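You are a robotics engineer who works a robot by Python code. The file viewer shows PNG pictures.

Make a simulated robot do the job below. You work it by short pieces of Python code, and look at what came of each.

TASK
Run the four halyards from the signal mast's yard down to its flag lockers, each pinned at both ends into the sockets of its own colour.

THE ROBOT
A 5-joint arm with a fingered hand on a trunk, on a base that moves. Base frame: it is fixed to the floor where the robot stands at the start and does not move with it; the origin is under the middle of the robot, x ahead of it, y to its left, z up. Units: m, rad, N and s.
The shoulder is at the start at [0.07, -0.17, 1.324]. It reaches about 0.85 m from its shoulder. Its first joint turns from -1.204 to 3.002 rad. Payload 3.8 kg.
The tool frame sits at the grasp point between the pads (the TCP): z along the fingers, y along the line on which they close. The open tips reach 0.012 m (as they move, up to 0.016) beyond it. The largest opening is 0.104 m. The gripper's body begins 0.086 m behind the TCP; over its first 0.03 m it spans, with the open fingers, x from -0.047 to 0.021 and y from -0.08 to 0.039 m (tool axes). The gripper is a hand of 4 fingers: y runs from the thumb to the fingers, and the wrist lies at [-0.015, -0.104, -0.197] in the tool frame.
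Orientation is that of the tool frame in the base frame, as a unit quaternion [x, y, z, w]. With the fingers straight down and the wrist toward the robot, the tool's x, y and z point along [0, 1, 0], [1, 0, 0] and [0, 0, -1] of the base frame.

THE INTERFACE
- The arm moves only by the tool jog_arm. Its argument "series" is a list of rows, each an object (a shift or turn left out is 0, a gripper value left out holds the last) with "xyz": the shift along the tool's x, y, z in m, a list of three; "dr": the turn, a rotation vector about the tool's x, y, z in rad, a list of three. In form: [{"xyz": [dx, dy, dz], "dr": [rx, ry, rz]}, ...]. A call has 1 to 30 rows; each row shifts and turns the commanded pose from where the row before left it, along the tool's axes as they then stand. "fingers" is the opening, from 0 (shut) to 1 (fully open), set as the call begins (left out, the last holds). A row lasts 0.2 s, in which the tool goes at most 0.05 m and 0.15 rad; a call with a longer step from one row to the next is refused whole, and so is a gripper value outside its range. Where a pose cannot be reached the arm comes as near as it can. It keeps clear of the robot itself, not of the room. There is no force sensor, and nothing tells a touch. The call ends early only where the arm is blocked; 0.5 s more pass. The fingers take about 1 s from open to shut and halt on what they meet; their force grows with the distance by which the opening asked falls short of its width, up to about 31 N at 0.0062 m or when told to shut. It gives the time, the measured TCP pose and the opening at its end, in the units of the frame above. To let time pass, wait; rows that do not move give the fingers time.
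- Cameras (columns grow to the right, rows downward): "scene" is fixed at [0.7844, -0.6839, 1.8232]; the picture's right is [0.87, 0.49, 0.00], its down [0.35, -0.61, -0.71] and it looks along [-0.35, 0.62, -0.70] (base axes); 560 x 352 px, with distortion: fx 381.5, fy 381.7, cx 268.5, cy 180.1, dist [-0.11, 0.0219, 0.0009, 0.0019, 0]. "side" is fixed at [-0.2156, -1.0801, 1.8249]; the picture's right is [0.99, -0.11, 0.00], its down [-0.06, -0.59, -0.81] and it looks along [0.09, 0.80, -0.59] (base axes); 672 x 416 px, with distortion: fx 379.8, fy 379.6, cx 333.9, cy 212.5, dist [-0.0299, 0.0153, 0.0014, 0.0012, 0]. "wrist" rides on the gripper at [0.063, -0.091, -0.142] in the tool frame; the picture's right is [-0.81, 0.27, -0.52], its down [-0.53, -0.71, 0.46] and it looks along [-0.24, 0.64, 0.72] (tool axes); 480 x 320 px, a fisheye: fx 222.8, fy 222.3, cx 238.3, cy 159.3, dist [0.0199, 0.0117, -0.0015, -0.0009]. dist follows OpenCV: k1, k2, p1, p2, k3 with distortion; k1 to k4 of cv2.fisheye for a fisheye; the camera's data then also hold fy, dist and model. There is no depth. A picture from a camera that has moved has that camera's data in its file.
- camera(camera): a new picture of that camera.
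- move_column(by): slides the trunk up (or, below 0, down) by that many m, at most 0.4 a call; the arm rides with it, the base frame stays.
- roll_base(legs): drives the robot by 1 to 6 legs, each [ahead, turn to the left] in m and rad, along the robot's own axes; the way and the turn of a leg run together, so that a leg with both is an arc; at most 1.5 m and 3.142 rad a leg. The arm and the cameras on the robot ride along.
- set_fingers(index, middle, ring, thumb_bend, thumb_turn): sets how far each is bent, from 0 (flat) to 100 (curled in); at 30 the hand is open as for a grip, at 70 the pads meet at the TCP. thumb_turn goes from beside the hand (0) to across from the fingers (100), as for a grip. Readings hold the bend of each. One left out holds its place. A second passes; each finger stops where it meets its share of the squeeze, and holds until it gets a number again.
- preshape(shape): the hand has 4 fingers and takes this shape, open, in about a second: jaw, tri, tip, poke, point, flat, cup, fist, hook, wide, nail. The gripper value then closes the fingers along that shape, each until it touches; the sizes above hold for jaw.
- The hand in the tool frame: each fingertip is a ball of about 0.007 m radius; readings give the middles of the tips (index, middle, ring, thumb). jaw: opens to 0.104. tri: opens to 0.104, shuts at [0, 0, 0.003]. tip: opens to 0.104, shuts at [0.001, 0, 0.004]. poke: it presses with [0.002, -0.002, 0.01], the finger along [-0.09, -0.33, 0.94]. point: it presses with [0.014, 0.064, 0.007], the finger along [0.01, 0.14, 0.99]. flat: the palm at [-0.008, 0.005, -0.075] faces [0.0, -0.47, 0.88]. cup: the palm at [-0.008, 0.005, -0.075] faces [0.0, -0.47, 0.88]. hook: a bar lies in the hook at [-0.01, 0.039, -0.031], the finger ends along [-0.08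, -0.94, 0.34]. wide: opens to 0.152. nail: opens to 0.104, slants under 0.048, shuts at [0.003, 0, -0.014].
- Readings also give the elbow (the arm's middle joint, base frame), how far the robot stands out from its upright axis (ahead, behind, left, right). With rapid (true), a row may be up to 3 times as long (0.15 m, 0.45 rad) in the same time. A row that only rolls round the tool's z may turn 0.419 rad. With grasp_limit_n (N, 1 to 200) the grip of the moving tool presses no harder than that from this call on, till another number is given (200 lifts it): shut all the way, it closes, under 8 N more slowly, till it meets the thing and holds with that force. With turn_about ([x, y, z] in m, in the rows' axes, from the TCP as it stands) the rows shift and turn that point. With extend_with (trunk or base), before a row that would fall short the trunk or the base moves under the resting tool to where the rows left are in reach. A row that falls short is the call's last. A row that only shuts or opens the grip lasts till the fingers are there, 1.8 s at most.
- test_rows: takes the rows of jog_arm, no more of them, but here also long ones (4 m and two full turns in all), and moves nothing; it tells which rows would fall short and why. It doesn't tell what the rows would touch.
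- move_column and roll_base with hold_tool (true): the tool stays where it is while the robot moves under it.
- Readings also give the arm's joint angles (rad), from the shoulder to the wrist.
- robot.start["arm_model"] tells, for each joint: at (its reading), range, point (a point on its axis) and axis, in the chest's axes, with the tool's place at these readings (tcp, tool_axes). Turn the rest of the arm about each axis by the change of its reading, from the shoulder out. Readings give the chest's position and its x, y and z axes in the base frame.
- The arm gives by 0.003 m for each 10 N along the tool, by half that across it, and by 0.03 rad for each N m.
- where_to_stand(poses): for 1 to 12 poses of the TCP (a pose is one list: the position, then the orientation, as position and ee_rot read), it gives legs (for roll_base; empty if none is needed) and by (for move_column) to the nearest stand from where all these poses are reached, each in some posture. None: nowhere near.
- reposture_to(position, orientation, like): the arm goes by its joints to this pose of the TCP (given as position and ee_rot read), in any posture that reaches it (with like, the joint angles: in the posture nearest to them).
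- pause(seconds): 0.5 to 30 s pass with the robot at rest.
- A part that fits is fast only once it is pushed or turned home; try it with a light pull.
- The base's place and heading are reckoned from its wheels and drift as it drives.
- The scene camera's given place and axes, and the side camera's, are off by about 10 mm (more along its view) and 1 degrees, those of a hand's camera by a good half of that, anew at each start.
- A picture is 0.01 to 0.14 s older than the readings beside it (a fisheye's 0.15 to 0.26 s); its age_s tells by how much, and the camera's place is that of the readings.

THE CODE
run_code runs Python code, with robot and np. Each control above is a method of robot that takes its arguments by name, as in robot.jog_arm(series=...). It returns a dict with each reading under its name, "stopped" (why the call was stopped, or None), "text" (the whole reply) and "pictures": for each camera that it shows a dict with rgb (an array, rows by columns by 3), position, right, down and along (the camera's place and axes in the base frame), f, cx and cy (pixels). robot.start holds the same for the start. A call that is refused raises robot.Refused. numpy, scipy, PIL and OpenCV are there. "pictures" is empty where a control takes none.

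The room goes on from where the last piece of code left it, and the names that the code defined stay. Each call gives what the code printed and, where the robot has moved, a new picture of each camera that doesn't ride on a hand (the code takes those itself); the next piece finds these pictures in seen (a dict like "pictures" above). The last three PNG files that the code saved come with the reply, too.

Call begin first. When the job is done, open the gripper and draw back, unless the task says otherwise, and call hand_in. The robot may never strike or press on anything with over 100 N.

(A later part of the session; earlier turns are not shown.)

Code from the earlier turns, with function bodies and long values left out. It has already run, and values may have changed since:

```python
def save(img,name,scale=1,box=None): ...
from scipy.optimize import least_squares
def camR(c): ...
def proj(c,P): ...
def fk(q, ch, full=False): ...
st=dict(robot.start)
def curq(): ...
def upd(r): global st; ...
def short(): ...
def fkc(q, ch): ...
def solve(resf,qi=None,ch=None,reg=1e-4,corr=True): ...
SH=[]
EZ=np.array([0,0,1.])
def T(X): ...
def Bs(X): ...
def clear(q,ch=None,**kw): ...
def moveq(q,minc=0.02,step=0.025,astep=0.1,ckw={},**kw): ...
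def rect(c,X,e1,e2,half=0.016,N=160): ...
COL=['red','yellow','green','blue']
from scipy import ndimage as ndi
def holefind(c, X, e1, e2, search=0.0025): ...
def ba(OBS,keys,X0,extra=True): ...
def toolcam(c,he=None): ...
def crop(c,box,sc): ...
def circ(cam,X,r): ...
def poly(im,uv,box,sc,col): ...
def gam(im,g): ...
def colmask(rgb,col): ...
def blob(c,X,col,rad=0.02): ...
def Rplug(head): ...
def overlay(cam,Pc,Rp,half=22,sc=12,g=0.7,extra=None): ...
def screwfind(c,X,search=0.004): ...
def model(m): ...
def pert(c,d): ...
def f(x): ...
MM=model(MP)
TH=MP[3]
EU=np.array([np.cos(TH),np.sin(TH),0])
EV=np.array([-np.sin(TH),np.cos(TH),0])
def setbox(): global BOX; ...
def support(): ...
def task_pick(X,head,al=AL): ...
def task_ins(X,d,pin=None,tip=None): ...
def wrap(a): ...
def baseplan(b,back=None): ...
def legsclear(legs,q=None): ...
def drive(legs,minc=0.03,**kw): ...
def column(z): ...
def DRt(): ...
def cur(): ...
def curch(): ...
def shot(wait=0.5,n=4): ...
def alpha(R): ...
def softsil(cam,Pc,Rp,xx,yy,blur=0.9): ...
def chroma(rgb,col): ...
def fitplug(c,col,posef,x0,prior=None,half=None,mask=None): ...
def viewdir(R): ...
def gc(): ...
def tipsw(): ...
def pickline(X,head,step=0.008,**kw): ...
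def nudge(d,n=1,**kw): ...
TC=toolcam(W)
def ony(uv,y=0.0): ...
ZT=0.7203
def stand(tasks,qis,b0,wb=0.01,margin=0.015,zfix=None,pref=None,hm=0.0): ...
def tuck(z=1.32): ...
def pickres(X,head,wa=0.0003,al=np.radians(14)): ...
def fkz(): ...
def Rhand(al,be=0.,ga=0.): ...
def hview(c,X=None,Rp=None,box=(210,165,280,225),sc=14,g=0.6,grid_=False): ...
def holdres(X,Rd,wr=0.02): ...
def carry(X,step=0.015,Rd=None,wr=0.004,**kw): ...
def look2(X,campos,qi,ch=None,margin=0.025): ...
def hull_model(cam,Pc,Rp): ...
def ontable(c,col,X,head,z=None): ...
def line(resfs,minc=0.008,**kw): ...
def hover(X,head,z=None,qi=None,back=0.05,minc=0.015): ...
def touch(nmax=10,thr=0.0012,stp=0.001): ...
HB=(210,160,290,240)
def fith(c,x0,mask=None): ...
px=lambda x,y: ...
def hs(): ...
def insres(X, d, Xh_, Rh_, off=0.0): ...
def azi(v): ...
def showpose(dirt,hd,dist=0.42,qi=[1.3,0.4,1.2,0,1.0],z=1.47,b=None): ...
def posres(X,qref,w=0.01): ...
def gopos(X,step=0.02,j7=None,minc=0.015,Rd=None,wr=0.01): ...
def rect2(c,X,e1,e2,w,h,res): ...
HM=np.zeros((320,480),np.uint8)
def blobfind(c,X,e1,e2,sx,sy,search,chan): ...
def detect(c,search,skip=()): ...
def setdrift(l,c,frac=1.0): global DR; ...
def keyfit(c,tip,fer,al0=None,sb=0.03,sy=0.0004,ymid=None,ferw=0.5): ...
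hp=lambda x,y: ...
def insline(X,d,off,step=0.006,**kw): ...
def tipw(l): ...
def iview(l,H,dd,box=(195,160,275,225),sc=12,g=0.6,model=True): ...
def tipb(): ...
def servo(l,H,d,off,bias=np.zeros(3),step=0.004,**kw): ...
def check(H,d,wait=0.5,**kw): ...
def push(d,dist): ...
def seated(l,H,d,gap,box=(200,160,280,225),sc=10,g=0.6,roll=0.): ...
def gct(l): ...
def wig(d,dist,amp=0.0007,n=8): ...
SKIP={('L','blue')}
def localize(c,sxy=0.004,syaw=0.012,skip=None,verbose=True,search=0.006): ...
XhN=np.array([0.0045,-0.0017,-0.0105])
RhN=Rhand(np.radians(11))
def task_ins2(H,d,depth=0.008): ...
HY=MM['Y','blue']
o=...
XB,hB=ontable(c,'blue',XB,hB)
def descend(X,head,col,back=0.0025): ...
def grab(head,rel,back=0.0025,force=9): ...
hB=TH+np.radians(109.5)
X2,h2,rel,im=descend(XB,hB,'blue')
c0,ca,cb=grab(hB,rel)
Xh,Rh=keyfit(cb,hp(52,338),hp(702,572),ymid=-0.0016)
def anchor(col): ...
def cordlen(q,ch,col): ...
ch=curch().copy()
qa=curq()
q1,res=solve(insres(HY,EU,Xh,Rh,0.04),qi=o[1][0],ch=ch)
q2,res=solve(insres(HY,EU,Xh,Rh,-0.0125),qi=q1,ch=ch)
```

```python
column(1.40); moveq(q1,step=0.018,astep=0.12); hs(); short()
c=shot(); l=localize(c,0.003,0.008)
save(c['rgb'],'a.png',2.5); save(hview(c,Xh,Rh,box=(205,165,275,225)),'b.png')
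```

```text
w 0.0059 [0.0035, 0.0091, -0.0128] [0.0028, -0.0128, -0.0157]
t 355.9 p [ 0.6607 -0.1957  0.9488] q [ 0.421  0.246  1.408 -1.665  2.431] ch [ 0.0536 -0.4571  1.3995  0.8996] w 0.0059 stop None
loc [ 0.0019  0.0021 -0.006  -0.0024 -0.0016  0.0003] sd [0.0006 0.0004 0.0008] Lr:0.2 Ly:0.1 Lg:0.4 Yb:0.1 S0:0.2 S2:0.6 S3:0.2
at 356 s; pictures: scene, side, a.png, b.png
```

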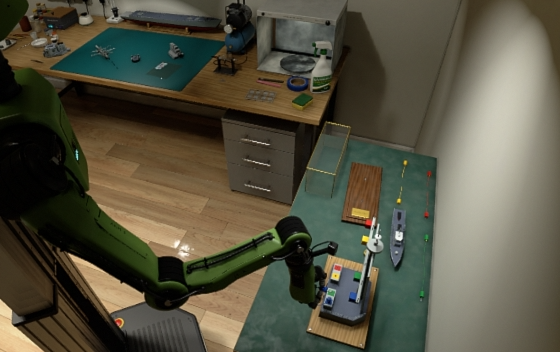

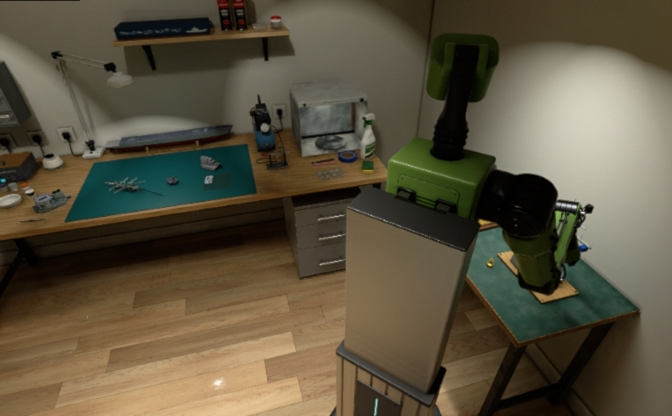

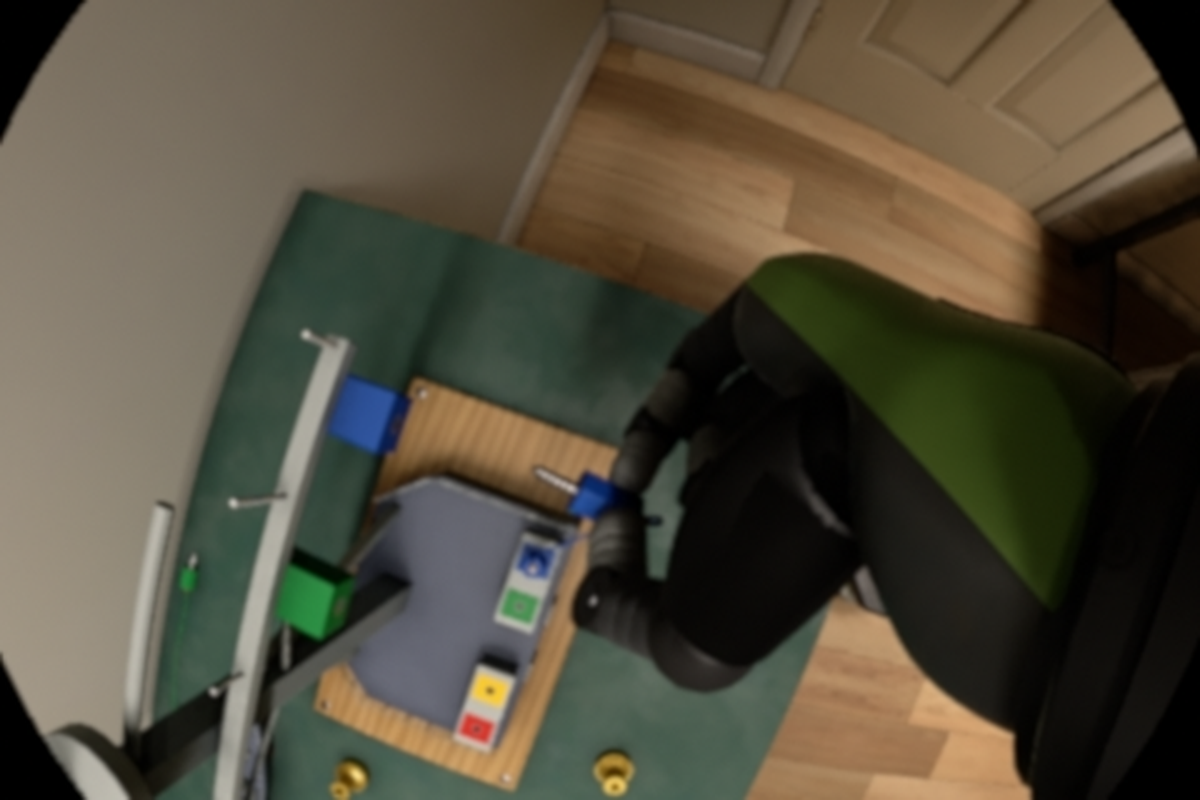

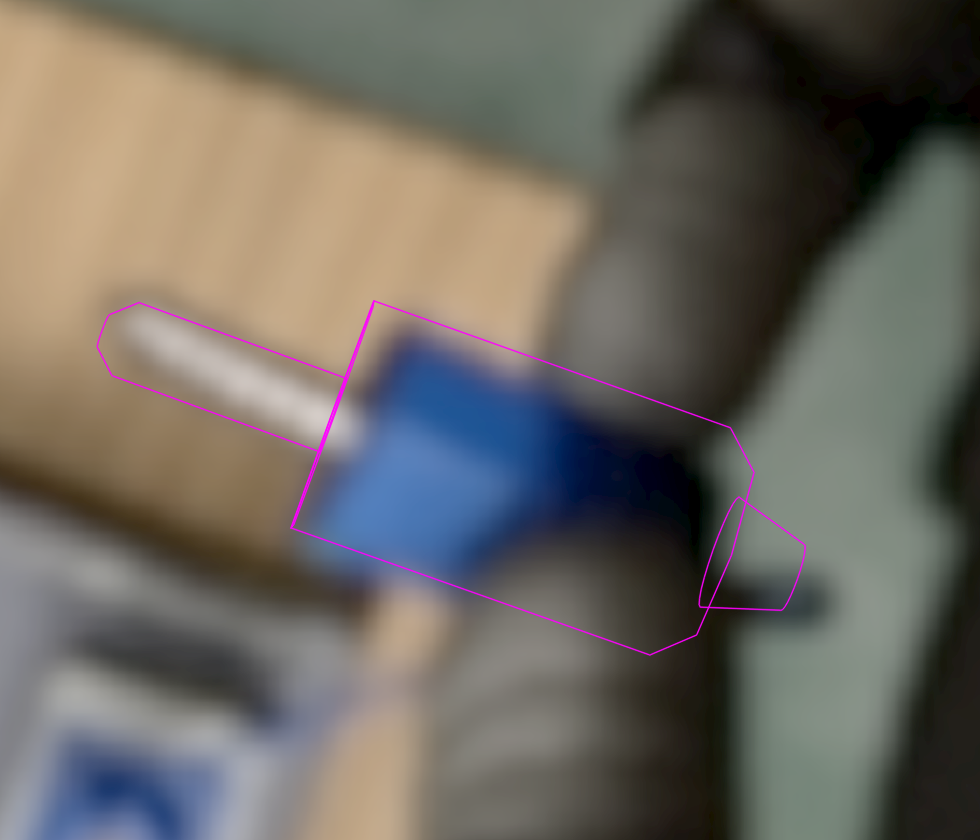

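```python
hp2=lambda x,y:np.array([205+x/14,165+y/14])
Xh,Rh=keyfit(c,hp2(130,322),hp2(728,600),ymid=-0.0016)
cY0=c; setdrift(l,c,0.8)
insline(HY,EU,0.02); l=check(HY,EU); l_20=l
servo(l,HY,EU,0.008); c=shot(); l=localize(c,0.002,0.005); t_,d_=tipw(l); print(T(t_-HY),T(d_)); hs()
def yview(l,col,box=(170,150,275,225),sc=9,g=0.6):
    H=MM['Y',col]; im=iview(l,H,EU,box,sc,g)
    for pts in ([(0,-9,9),(0,9,9),(0,9,-9),(0,-9,-9),(0,-9,9),(25,-9,9),(25,9,9),(0,9,9)],):
        poly(im,proj(l,np.array([H+Bs(np.array(p)*0.001) for p in pts])),box,sc,(0,255,255))
    return im
save(np.hstack([yview(l_20,'blue'),yview(l,'blue')]),'a.png')
```

```text
centre [ 0.0065 -0.0016 -0.0086] rel [0.0043 0.     0.005 ] al,be [ 9.6285 -0.2748] tip [ 0.0292 -0.0017 -0.0047] res [-0.1 -0.1  0.2  0.2 -0.1 -0.2  0. ]
DR [-0.0006  0.0024 -0.0105]
tip-hole mm [-21.7   3.9   0.3] dir [ 0.999 -0.032 -0.003] n 2 w 0.0059
loc [ 0.002   0.0024 -0.021  -0.0016  0.0031  0.0005] sd [0.0014 0.0016 0.0011] Lg:0.2 S3:2.0
[-0.0061  0.0004  0.0009] [ 0.9999  0.01   -0.0012]
w 0.0052 [0.0035, 0.0091, -0.0128] [0.0028, -0.0128, -0.0157]
at 360 s; pictures: scene, side, a.png
```

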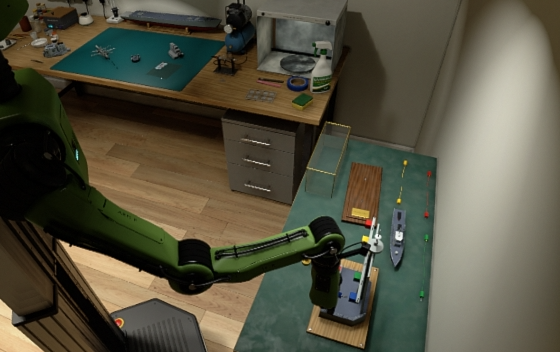

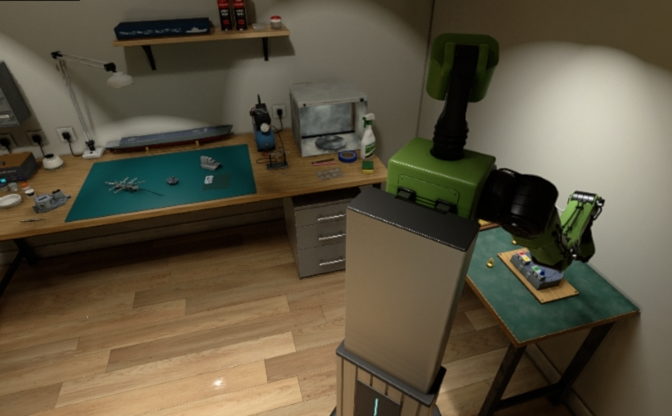

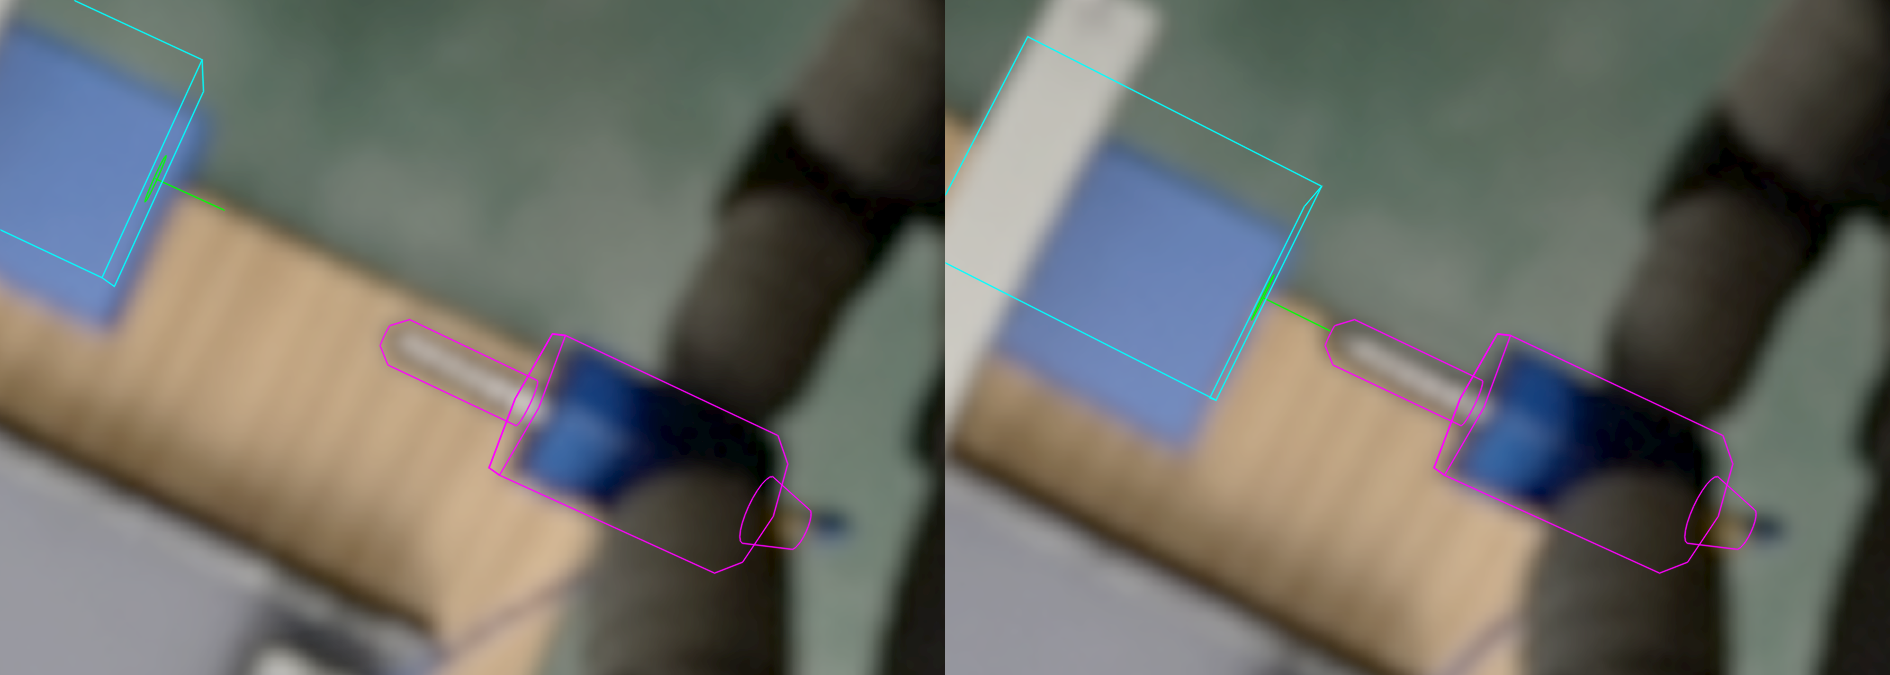

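```python
BW=0.009
def block_edges(c,col):
    # silhouette samples of the front part of a yard block: (3D point, 3D tangent)
    H=MM['Y',col]; cp=T(c['position']-H); out=[]
    for sg in (1,-1):
        # side silhouette: upper or lower long edge
        z=BW if sg*cp[1]<BW else -BW
        for u in (0.003,0.006,0.009): out.append((H+Bs([u,sg*BW,z]),EU,sg*EV))
    z=BW if cp[0]>0 else -BW
    for v in (-0.006,0.006): out.append((H+Bs([0,v,z]),EV,-EU))
    return out
def edge_obs(c,cols,search=4.0):
    out=[]
    for col in cols:
        g=chroma(c['rgb'],col)
        for X,tg,nn in block_edges(c,col):
            uv=proj(c,np.array([X,X+0.001*tg,X+0.001*nn])); t=uv[1]-uv[0]; t/=np.linalg.norm(t); n=np.array([t[1],-t[0]]); n*=np.sign(n@(uv[2]-uv[0]))
            if not(10<uv[0,0]<470 and 10<uv[0,1]<310) or HM[int(uv[0,1]),int(uv[0,0])]: continue
            ss=np.arange(-search-3,search+3.01,0.1); P_=uv[0]+ss[:,None,None]*n+np.array([-1,0,1.])[None,:,None]*t
            pr=ndi.map_coordinates(g,[P_[...,1],P_[...,0]],order=3,mode='nearest').mean(1)
            d=-np.gradient(ndi.gaussian_filter1d(pr,5))*10; d[np.abs(ss)>search]=0; i=d.argmax()
            if d[i]<4: continue
            w=np.maximum(d-0.5*d[i],0)*(np.abs(ss-ss[i])<2); s0=(w*ss).sum()/w.sum()
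            out.append((col,X,uv[0]+s0*n,n))
    return out
def localizeY(c,cols=COL,sxy=0.0015,syaw=0.005,verbose=True,skip=None):
    x=np.zeros(7); sg=np.array([0.004,0.004,syaw,sxy,sxy,0.001,0.6]); skip=SKIP if skip is None else skip
    for it,(se,es) in enumerate(((0.003,6),(0.003,3),(0.002,2.5))):
        cp=pert(c,x[:6]); eo=edge_obs(cp,cols,es); ob=detect(cp,se,skip) if it else []
        def f(x):
            cp=pert(c,x[:6])
            return np.r_[np.concatenate([(proj(cp,X)[0]-uv)/s_ for k,X,uv,s_,q in ob]+[np.zeros(0)]),[((proj(cp,X)[0]-uv)@n+x[6])/0.4 for col,X,uv,n in eo],x/sg]
        s=least_squares(f,x,loss='cauchy',f_scale=2.0 if it else 5.0,x_scale=sg); x=s.x
    cov=np.linalg.inv(s.jac.T@s.jac); e=s.fun[:2*len(ob)].reshape(-1,2)
    if verbose: print('locY',x,'sd',np.sqrt(np.diag(cov))[3:6],' '.join(f"{o[0][0]}{str(o[0][1])[0]}:{np.hypot(*r)*o[3]:.1f}" for o,r in zip(ob,e)),(s.fun[2*len(ob):-7]*0.4).round(1))
    cp=pert(c,x[:6]); cp['x']=x[:6]; cp['n']=(len(ob),len(eo))
    Rc=camR(cp); Rt=Rc@camR(TC).T; cp['ttrue']=(cp['position']-Rt@TC['position'],Rt)
    return cp
ims=[]
for c_ in (cY0,SH[-2],SH[-1]):
    l=localizeY(c_,sxy=0.003); t_,d_=tipw(l); print(T(t_-HY),T(d_)); ims.append(yview(l,'blue',(120,135,275,275),4))
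save(np.hstack(ims),'a.png'); save(yview(l,'blue',(180,155,275,225),12),'b.png')
```

```text
locY [ 0.0051  0.0005 -0.0088 -0.0034 -0.0022 -0.0013 -0.2166] sd [0.0007 0.0004 0.0006] Lr:0.1 Ly:0.0 Lg:0.2 Yb:1.2 S0:0.3 S2:0.5 S3:0.5 [-0.1 -0.1  0.2  1.4  0.1 -0.5 -0.1 -0.1 -0.1  0.1 -0.2 -0.5  0.8  0.7]
[-0.0427 -0.0022 -0.0006] [ 0.9831 -0.1091  0.1472]
locY [-0.0222  0.001  -0.0023 -0.      0.0019 -0.001  -0.4282] sd [0.0006 0.0007 0.0006] S3:0.2 [ 0.4  0.3  0.2  0.7  0.7  0.7 -0.1 -0.1 -0.2 -0.3 -0.4 -0.5 -0.4 -0.4  0.1  0.1]
[-0.0195 -0.0006 -0.0009] [ 1.     -0.0026 -0.0057]
locY [-0.0002 -0.0012 -0.0009 -0.0011 -0.001  -0.0021 -0.3132] sd [0.0005 0.0005 0.0007] S3:0.2 [ 0.2  0.4  0.3  1.   0.9  0.8 -0.  -0.1 -0.3 -0.3 -0.3 -0.5 -0.5 -0.5 -0.   0.3]
[-0.0056 -0.0044 -0.0017] [0.9995 0.0301 0.0018]
at 360 s; pictures: a.png, b.png
```

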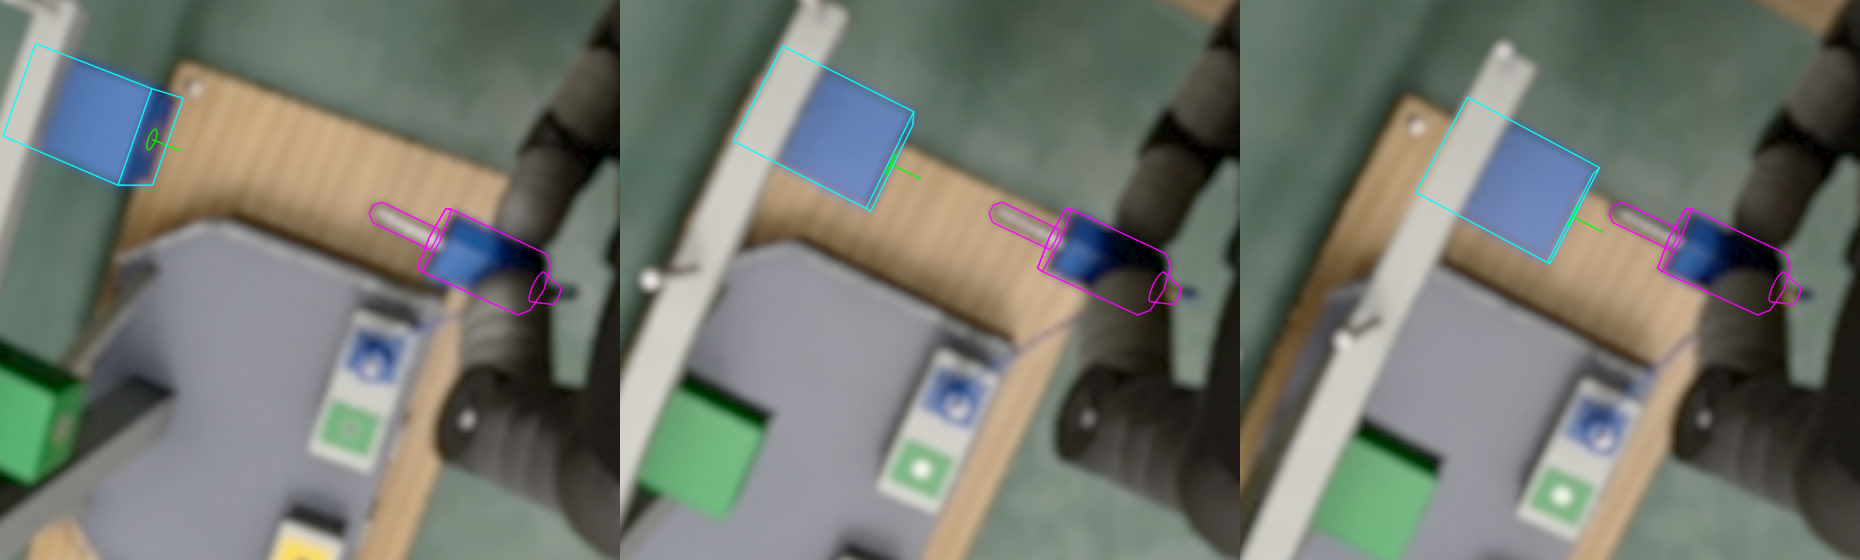

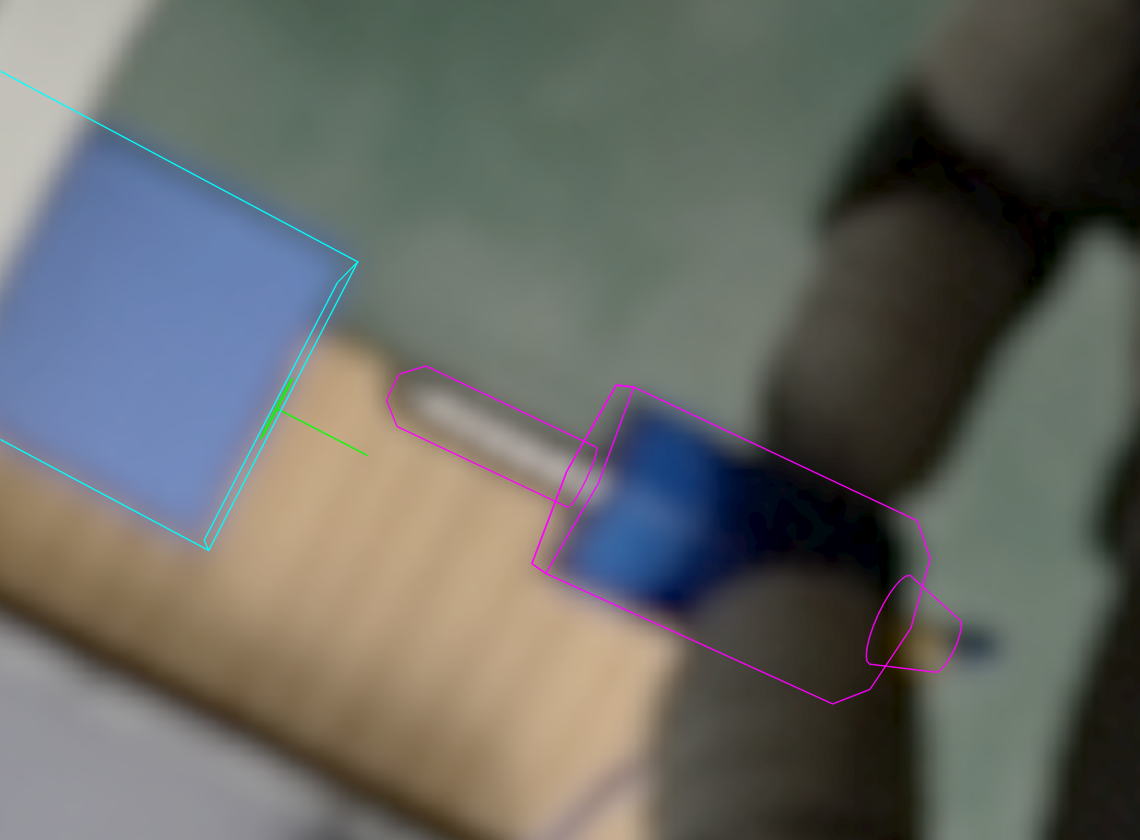

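```python
def block_edges(c,col):
    H=MM['Y',col]; cp=T(c['position']-H); out=[]
    if cp[2]>0.05:
        for sg in (1,-1):
            for u in (0.003,0.006,0.009): out.append((H+Bs([u,sg*BW,BW]),EU,sg*EV,0))
        if cp[0]>-0.03:
            for v in (-0.006,0.006): out.append((H+Bs([0,v,BW if cp[0]>0 else 0]),EV,-EU,0))
    if ('L',col) not in SKIP:
        H=MM['L',col]; cp=T(c['position']-H)
        if cp[2]/np.linalg.norm(cp)>0.4:
            for sg in (1,-1):
                for s_ in (-0.004,0.004):
                    out.append((H+Bs([s_,sg*0.009,0]),EU,sg*EV,1)); out.append((H+Bs([sg*0.01,s_,0]),EV,sg*EU,1))
    return out
def edge_obs(c,cols,search=4.0):
    out=[]
    for col in cols:
        g=chroma(c['rgb'],col)
        for X,tg,nn,grp in block_edges(c,col):
            uv=proj(c,np.array([X,X+0.001*tg,X+0.001*nn])); t=uv[1]-uv[0]; t/=np.linalg.norm(t); n=np.array([t[1],-t[0]]); n*=np.sign(n@(uv[2]-uv[0]))
            if not(7<uv[0,0]<473 and 7<uv[0,1]<313) or HM[int(uv[0,1]),int(uv[0,0])]: continue
            ss=np.arange(-search-3,search+3.01,0.1); P_=uv[0]+ss[:,None,None]*n+np.array([-1,0,1.])[None,:,None]*t
            pr=ndi.map_coordinates(g,[P_[...,1],P_[...,0]],order=1,mode='nearest').mean(1)
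            d=-np.gradient(ndi.gaussian_filter1d(pr,6))*10; i=np.where(np.abs(ss)>search,0,d).argmax()
            if d[i]<4: continue
            w=np.maximum(d-0.5*d[i],0)*(np.abs(ss-ss[i])<2); s0=(w*ss).sum()/w.sum()
            out.append((col,X,uv[0]+s0*n,n,grp))
    return out
def localizeY(c,cols=COL,sxy=0.0015,syaw=0.005,verbose=True,skip=None):
    x=np.zeros(8); sg=np.array([0.003,0.003,syaw,sxy,sxy,0.0008,0.6,0.6]); skip=(SKIP if skip is None else skip)|{(t,k) for t in 'LY' for k in COL}|{('F',i) for i in range(4)}
    for it,(se,es) in enumerate(((0.003,5),(0.003,3),(0.002,2.0))):
        cp=pert(c,x[:6]); eo=edge_obs(cp,cols,es); ob=detect(cp,se,skip) if it else []
        ob=[o for o in ob if o[4]>0.1]
        def f(x):
            cp=pert(c,x[:6])
            return np.r_[np.concatenate([(proj(cp,X)[0]-uv)/s_ for k,X,uv,s_,q in ob]+[np.zeros(0)]),[((proj(cp,X)[0]-uv)@n+x[6+grp])/0.4 for col,X,uv,n,grp in eo],x/sg]
        nf=2*len(ob)+len(eo); fs=2.0 if it else 5.0
        def fr(x):
            r=f(x); a=r[:nf]; return np.r_[np.sign(a)*fs*np.sqrt(np.log1p((a/fs)**2)),r[nf:]]
        s=least_squares(fr,x,x_scale=sg); x=s.x
    r=f(x); cov=np.linalg.inv(s.jac.T@s.jac); e=r[:2*len(ob)].reshape(-1,2)
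    if verbose: print('locY',x,'sd',np.sqrt(np.diag(cov))[3:6],' '.join(f"{o[0][0]}{str(o[0][1])[0]}:{np.hypot(*r_)*o[3]:.1f}" for o,r_ in zip(ob,e)),' '.join(f'{o[0][0]}{o[4]}:{v*0.4:.1f}' for o,v in zip(eo,r[2*len(ob):nf])))
    cp=pert(c,x[:6]); cp['x']=x[:6]; cp['n']=(len(ob),len(eo))
    Rc=camR(cp); Rt=Rc@camR(TC).T; cp['ttrue']=(cp['position']-Rt@TC['position'],Rt)
    return cp
for c_ in (cY0,SH[-2],SH[-1]):
    l=localizeY(c_,sxy=0.003); t_,d_=tipw(l); print(T(t_-HY),T(d_))
```

```text
locY [ 0.003   0.0011 -0.0065 -0.0029 -0.0018 -0.0001  0.4974 -0.1173] sd [0.001  0.0003 0.0004] S0:0.2 S2:0.6 S3:0.2 r1:0.2 r1:0.0 r1:0.2 r1:-0.0 r1:0.2 r1:-0.2 r1:0.1 r1:-0.1 y1:-0.0 y1:-0.2 y1:0.0 y1:-0.2 y1:-0.0 y1:-0.1 y1:0.0 y1:-0.1 g0:-0.3 g0:-0.3 g0:-0.0 g0:-0.1 g0:-0.1 g0:-0.1 g1:0.2 g1:-0.2 g1:0.1 g1:-0.1 g1:-0.0 g1:0.1 g1:0.0 g1:0.1 b0:0.1 b0:0.1 b0:0.1 b0:0.0 b0:0.1 b0:0.2
[-0.0423 -0.0021  0.0006] [ 0.9835 -0.1066  0.1465]
locY [-0.0014 -0.0018 -0.0019 -0.0006 -0.0012 -0.0001  0.2408 -0.1125] sd [0.0003 0.0002 0.0004]  r1:-0.1 r1:0.2 r1:0.0 r1:0.1 r1:0.1 r1:0.2 r1:0.1 r1:0.1 y1:-0.2 y1:0.0 y1:-0.1 y1:-0.1 y1:-0.1 y1:-0.0 y1:-0.1 y1:-0.0 g0:-0.0 g0:-0.2 g0:-0.3 g0:-0.3 g0:-0.2 g0:-0.1 g0:0.1 g0:-0.0 g1:0.1 g1:0.0 g1:0.1 g1:0.0 g1:-0.0 g1:-0.1 g1:-0.1 g1:-0.1 b0:0.1 b0:0.0 b0:0.1 b0:0.1 b0:0.2 b0:0.2 b0:0.1 b0:0.0
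[-0.0196 -0.0004 -0.0004] [ 1.     -0.0021  0.0005]
locY [ 0.0002 -0.0018 -0.0018 -0.0016 -0.001  -0.0005  0.3002 -0.1278] sd [0.0003 0.0002 0.0004] S3:0.2 r1:-0.1 r1:0.2 r1:0.1 r1:0.1 r1:0.1 r1:0.1 r1:0.1 r1:0.1 y1:-0.2 y1:0.0 y1:-0.1 y1:-0.1 y1:-0.1 y1:0.1 y1:-0.1 y1:0.0 g0:-0.2 g0:-0.1 g0:-0.2 g0:-0.1 g0:-0.1 g0:-0.1 g0:0.0 g0:-0.0 g1:-0.0 g1:0.0 g1:0.1 g1:0.0 g1:-0.2 g1:-0.0 g1:-0.1 g1:-0.1 b0:0.0 b0:0.1 b0:0.1 b0:0.1 b0:0.0 b0:0.1 b0:-0.1 b0:0.3
[-0.006  -0.0042 -0.0002] [0.9996 0.0291 0.0026]
at 360 s; pictures: none, as the robot has not moved
```

```python
Xh,Rh=keyfit(SH[-1],np.array([180+412/12,155+392/12]),np.array([180+910/12,155+647/12]),ymid=-0.0016)
def checkY(H,d=None,wait=0.5,verbose=False):
    c=shot(wait); l=localizeY(c,sxy=0.003,verbose=verbose); t_,d_=tipw(l); print('tip-hole mm',(T(t_-H)*1000).round(1),'dir',T(d_).round(3),'n',l['n'],'w',st['width']); return l
servo(l,HY,EU,0.003); l1=checkY(HY)
servo(l1,HY,EU,0.0008); l2=checkY(HY)
YB=(190,160,270,220)
save(np.hstack([yview(x,'blue',YB,11) for x in (l1,l2)]),'a.png')
```

```text
centre [ 0.0065 -0.0016 -0.0075] rel [ 0.004  -0.      0.0064] al,be [6.1067 0.0434] tip [ 0.0293 -0.0016 -0.0051] res [ 0.  0. -0. -0.  0.  0.  0.]
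tip-hole mm [-4.3  0.5  0.2] dir [1.    0.005 0.002] n (1, 40) w 0.0052
tip-hole mm [-0.7 -0.8  0.4] dir [ 1.    -0.004  0.002] n (1, 40) w 0.0052
at 362 s; pictures: scene, side, a.png
```

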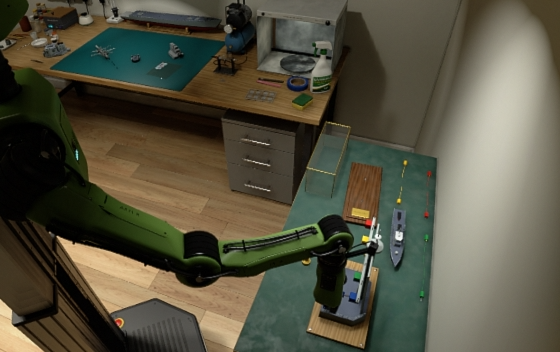

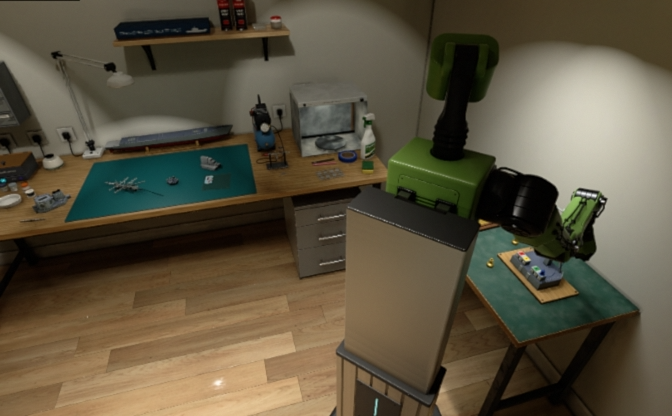

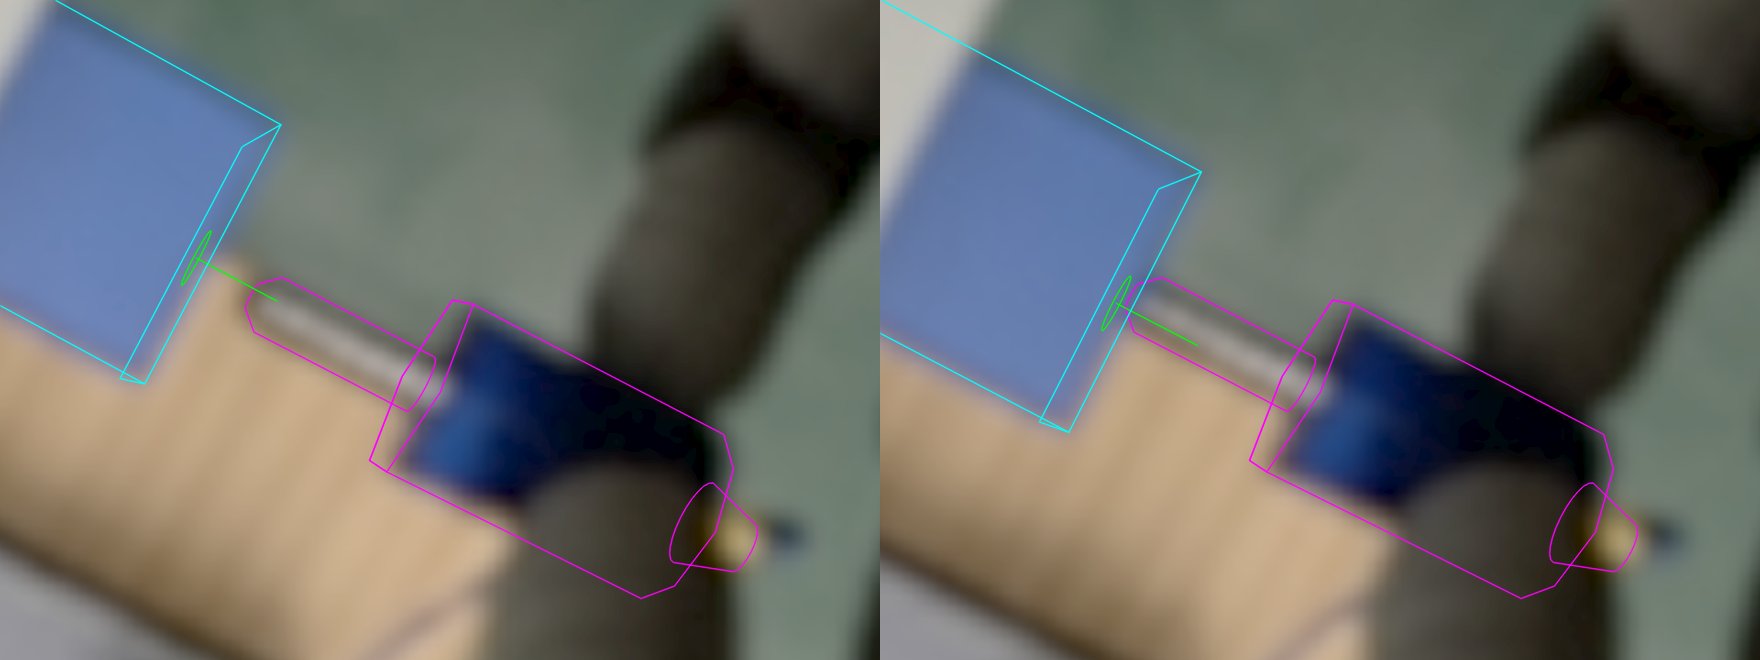

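```python
servo(l2,HY,EU,-0.0015,bias=Bs([0,-0.0001,0])); l3=checkY(HY)
push(EU,0.002); l4=checkY(HY)
save(np.hstack([yview(x,'blue',YB,11) for x in (l3,l4)]),'a.png')
```

```text
tip-hole mm [ 1.8 -0.2 -0.3] dir [ 1.    -0.005  0.001] n (2, 39) w 0.0052
tip-hole mm [ 3.3  0.2 -0.3] dir [ 1.    -0.005  0.001] n (2, 39) w 0.0052
at 364 s; pictures: scene, side, a.png
```

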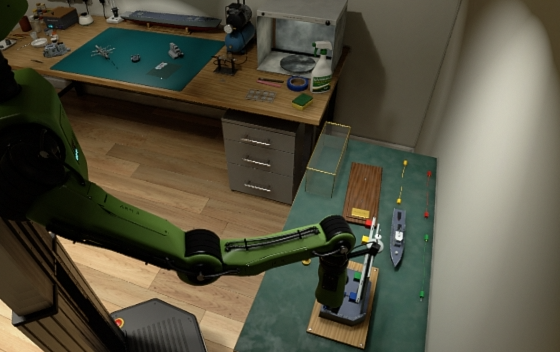

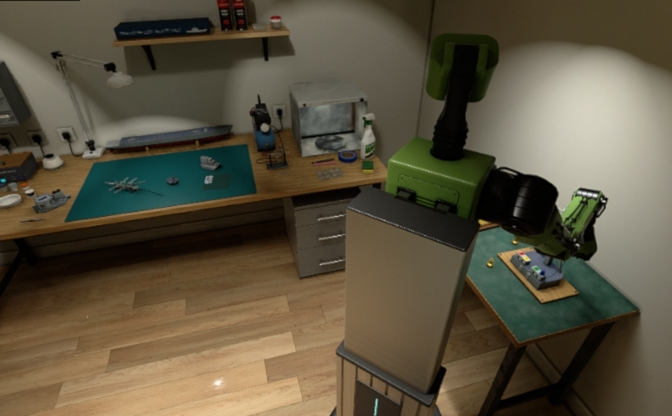

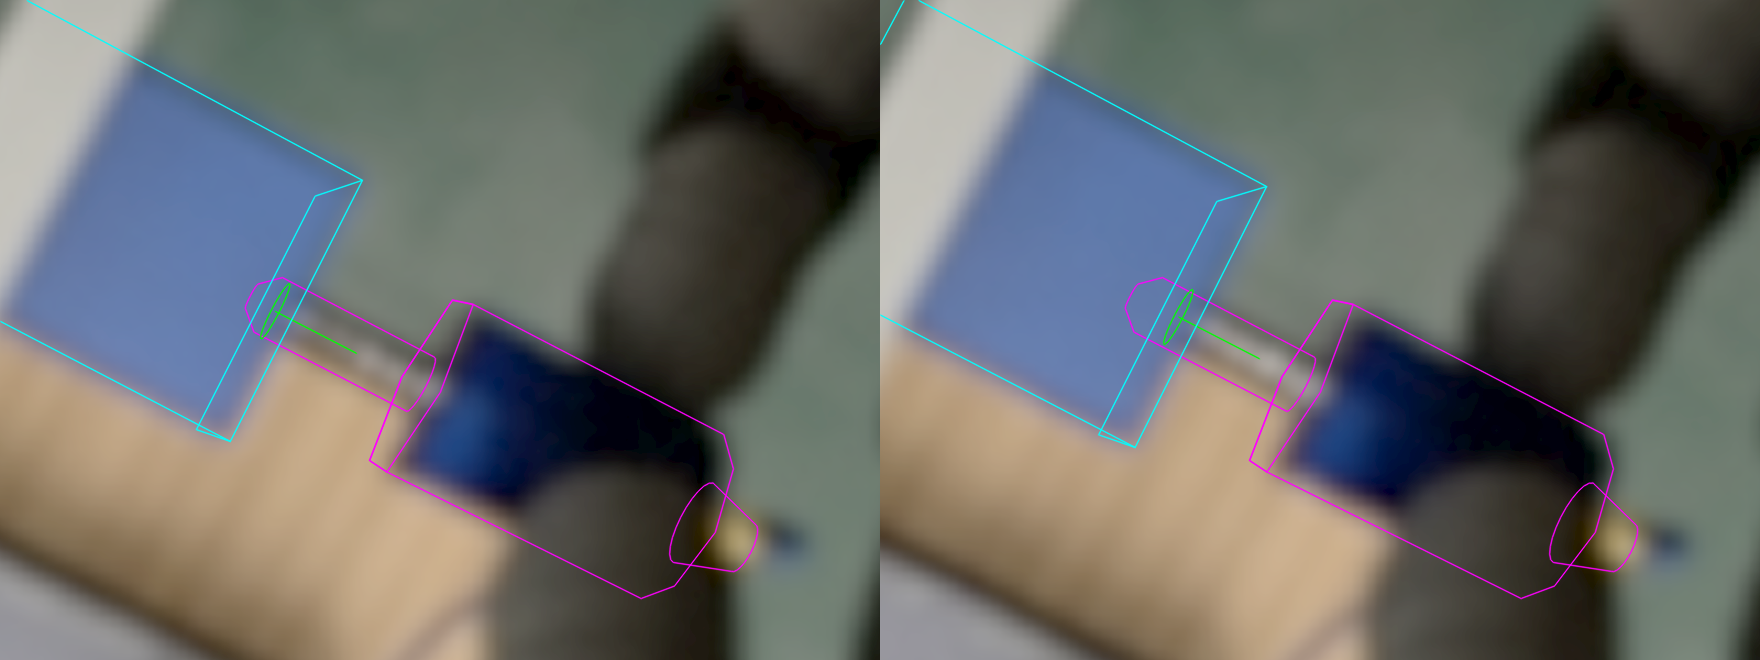

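```python
push(EU,0.003); l5=checkY(HY)
push(EU,0.003); l6=checkY(HY)
save(np.hstack([yview(x,'blue',YB,11) for x in (l5,l6)]),'a.png')
```

```text
tip-hole mm [ 6.9 -0.3  0.1] dir [ 1.    -0.003  0.001] n (2, 37) w 0.0056
tip-hole mm [ 9.6 -0.5 -0.2] dir [ 1.    -0.003  0.001] n (2, 37) w 0.006
at 367 s; pictures: scene, side, a.png
```

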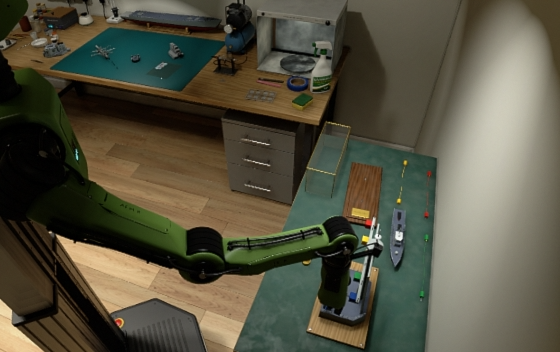

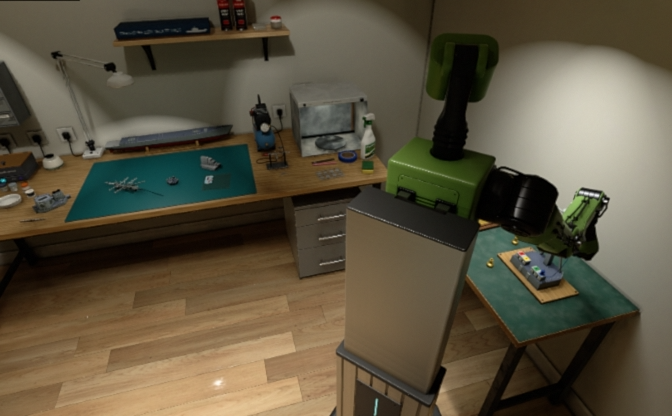

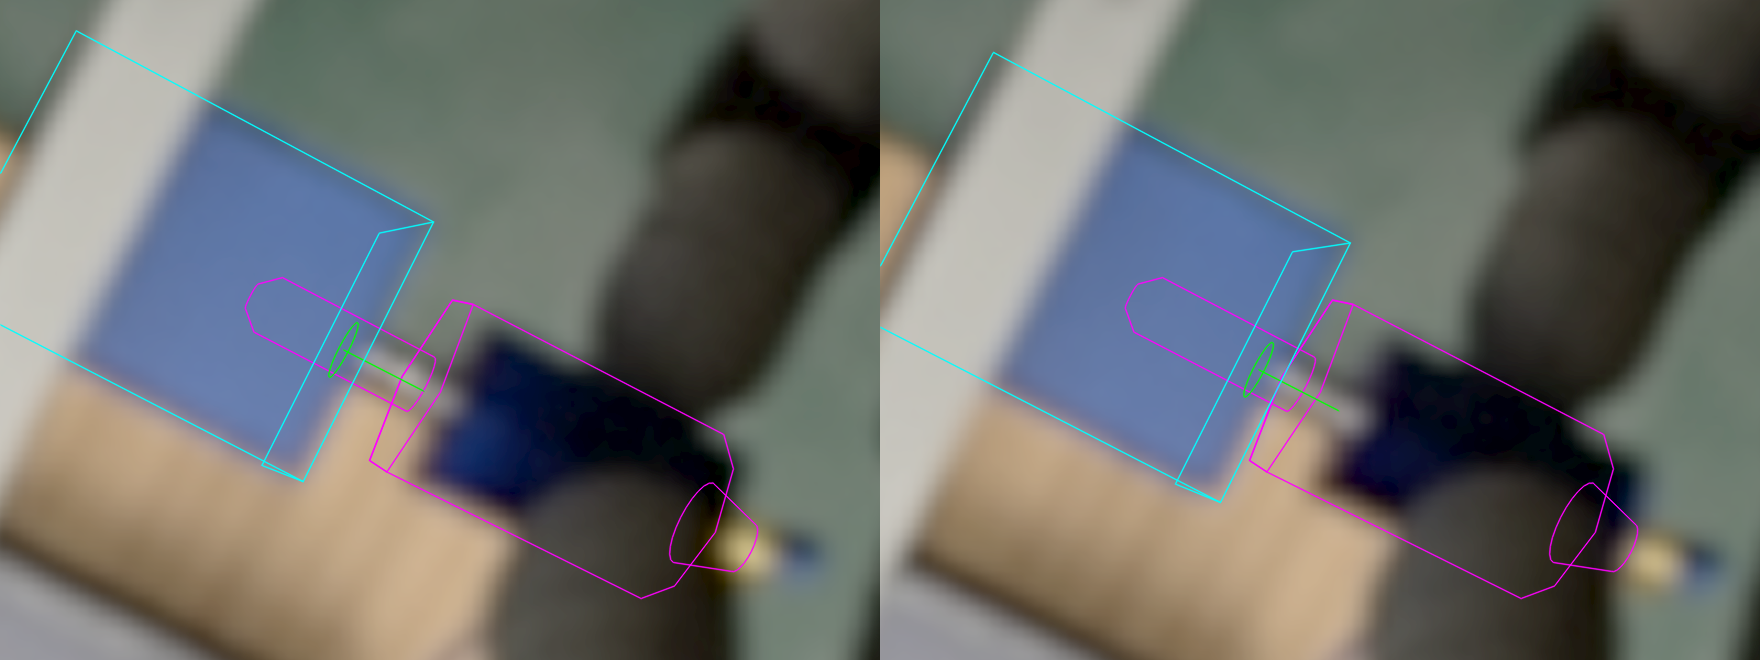

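```python
wig(EU,0.0025,amp=0.0009,n=9); l7=checkY(HY); hs()
def yseat(l,col,gap,box=(200,160,285,225),sc=10,g=0.55): return seated(l,MM['Y',col],EU,gap,box,sc,g)
save(np.hstack([yseat(x,'blue',0.004) for x in (l6,l7)]),'a.png')
```

```text
tip-hole mm [11.8 -0.7 -0.7] dir [ 1.    -0.003  0.001] n (2, 35) w 0.0056
w 0.0056 [0.0028, 0.0088, -0.0124] [0.0028, -0.0128, -0.0157]
at 369 s; pictures: scene, side, a.png
```

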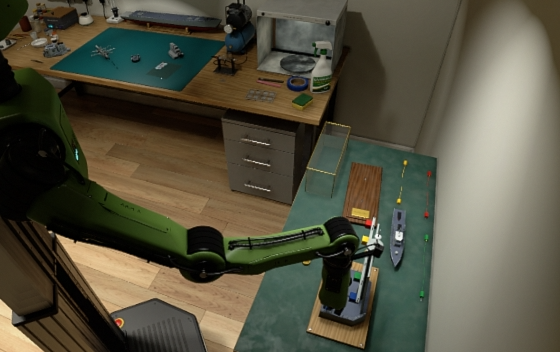

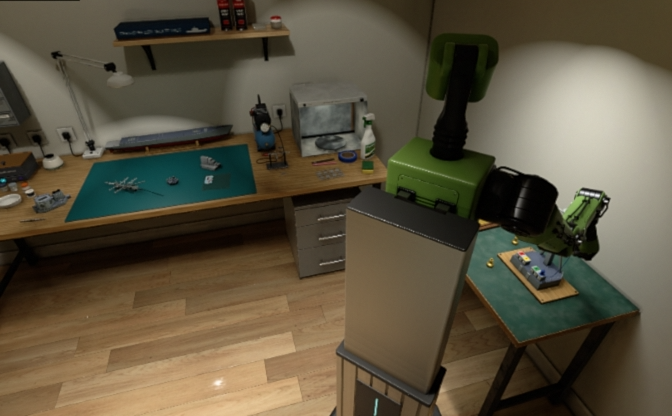

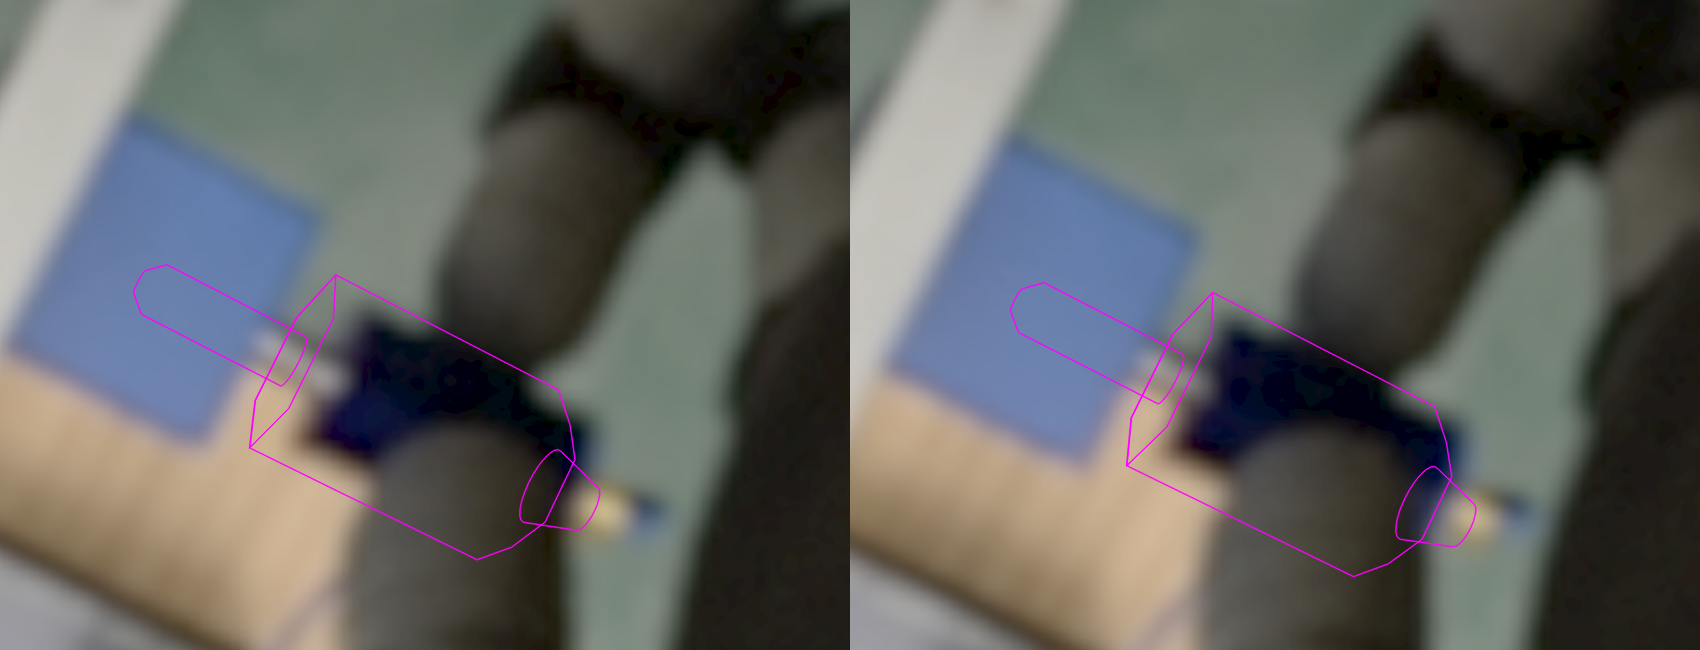

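```python
push(Bs([0,0.7,0.7]),0.001)
wig(EU,0.0015,amp=0.0009,n=9); l8=checkY(HY); hs()
upd(robot.jog_arm(series=[{}]*2,fingers=0.22)); l9=checkY(HY); hs()
save(np.hstack([yseat(x,'blue',0.004) for x in (l8,l9)]),'a.png')
```

```text
tip-hole mm [13.  -0.7  0.2] dir [ 1.    -0.003 -0.   ] n (2, 34) w 0.0049
w 0.0049 [0.0028, 0.0088, -0.0124] [0.0014, -0.0129, -0.0152]
tip-hole mm [14.9 -0.2  0.8] dir [ 1.    -0.003  0.   ] n (2, 34) w 0.0223
w 0.0223 [0.002, 0.0191, -0.0127] [0.0022, -0.0191, -0.014]
at 374 s; pictures: scene, side, a.png
```

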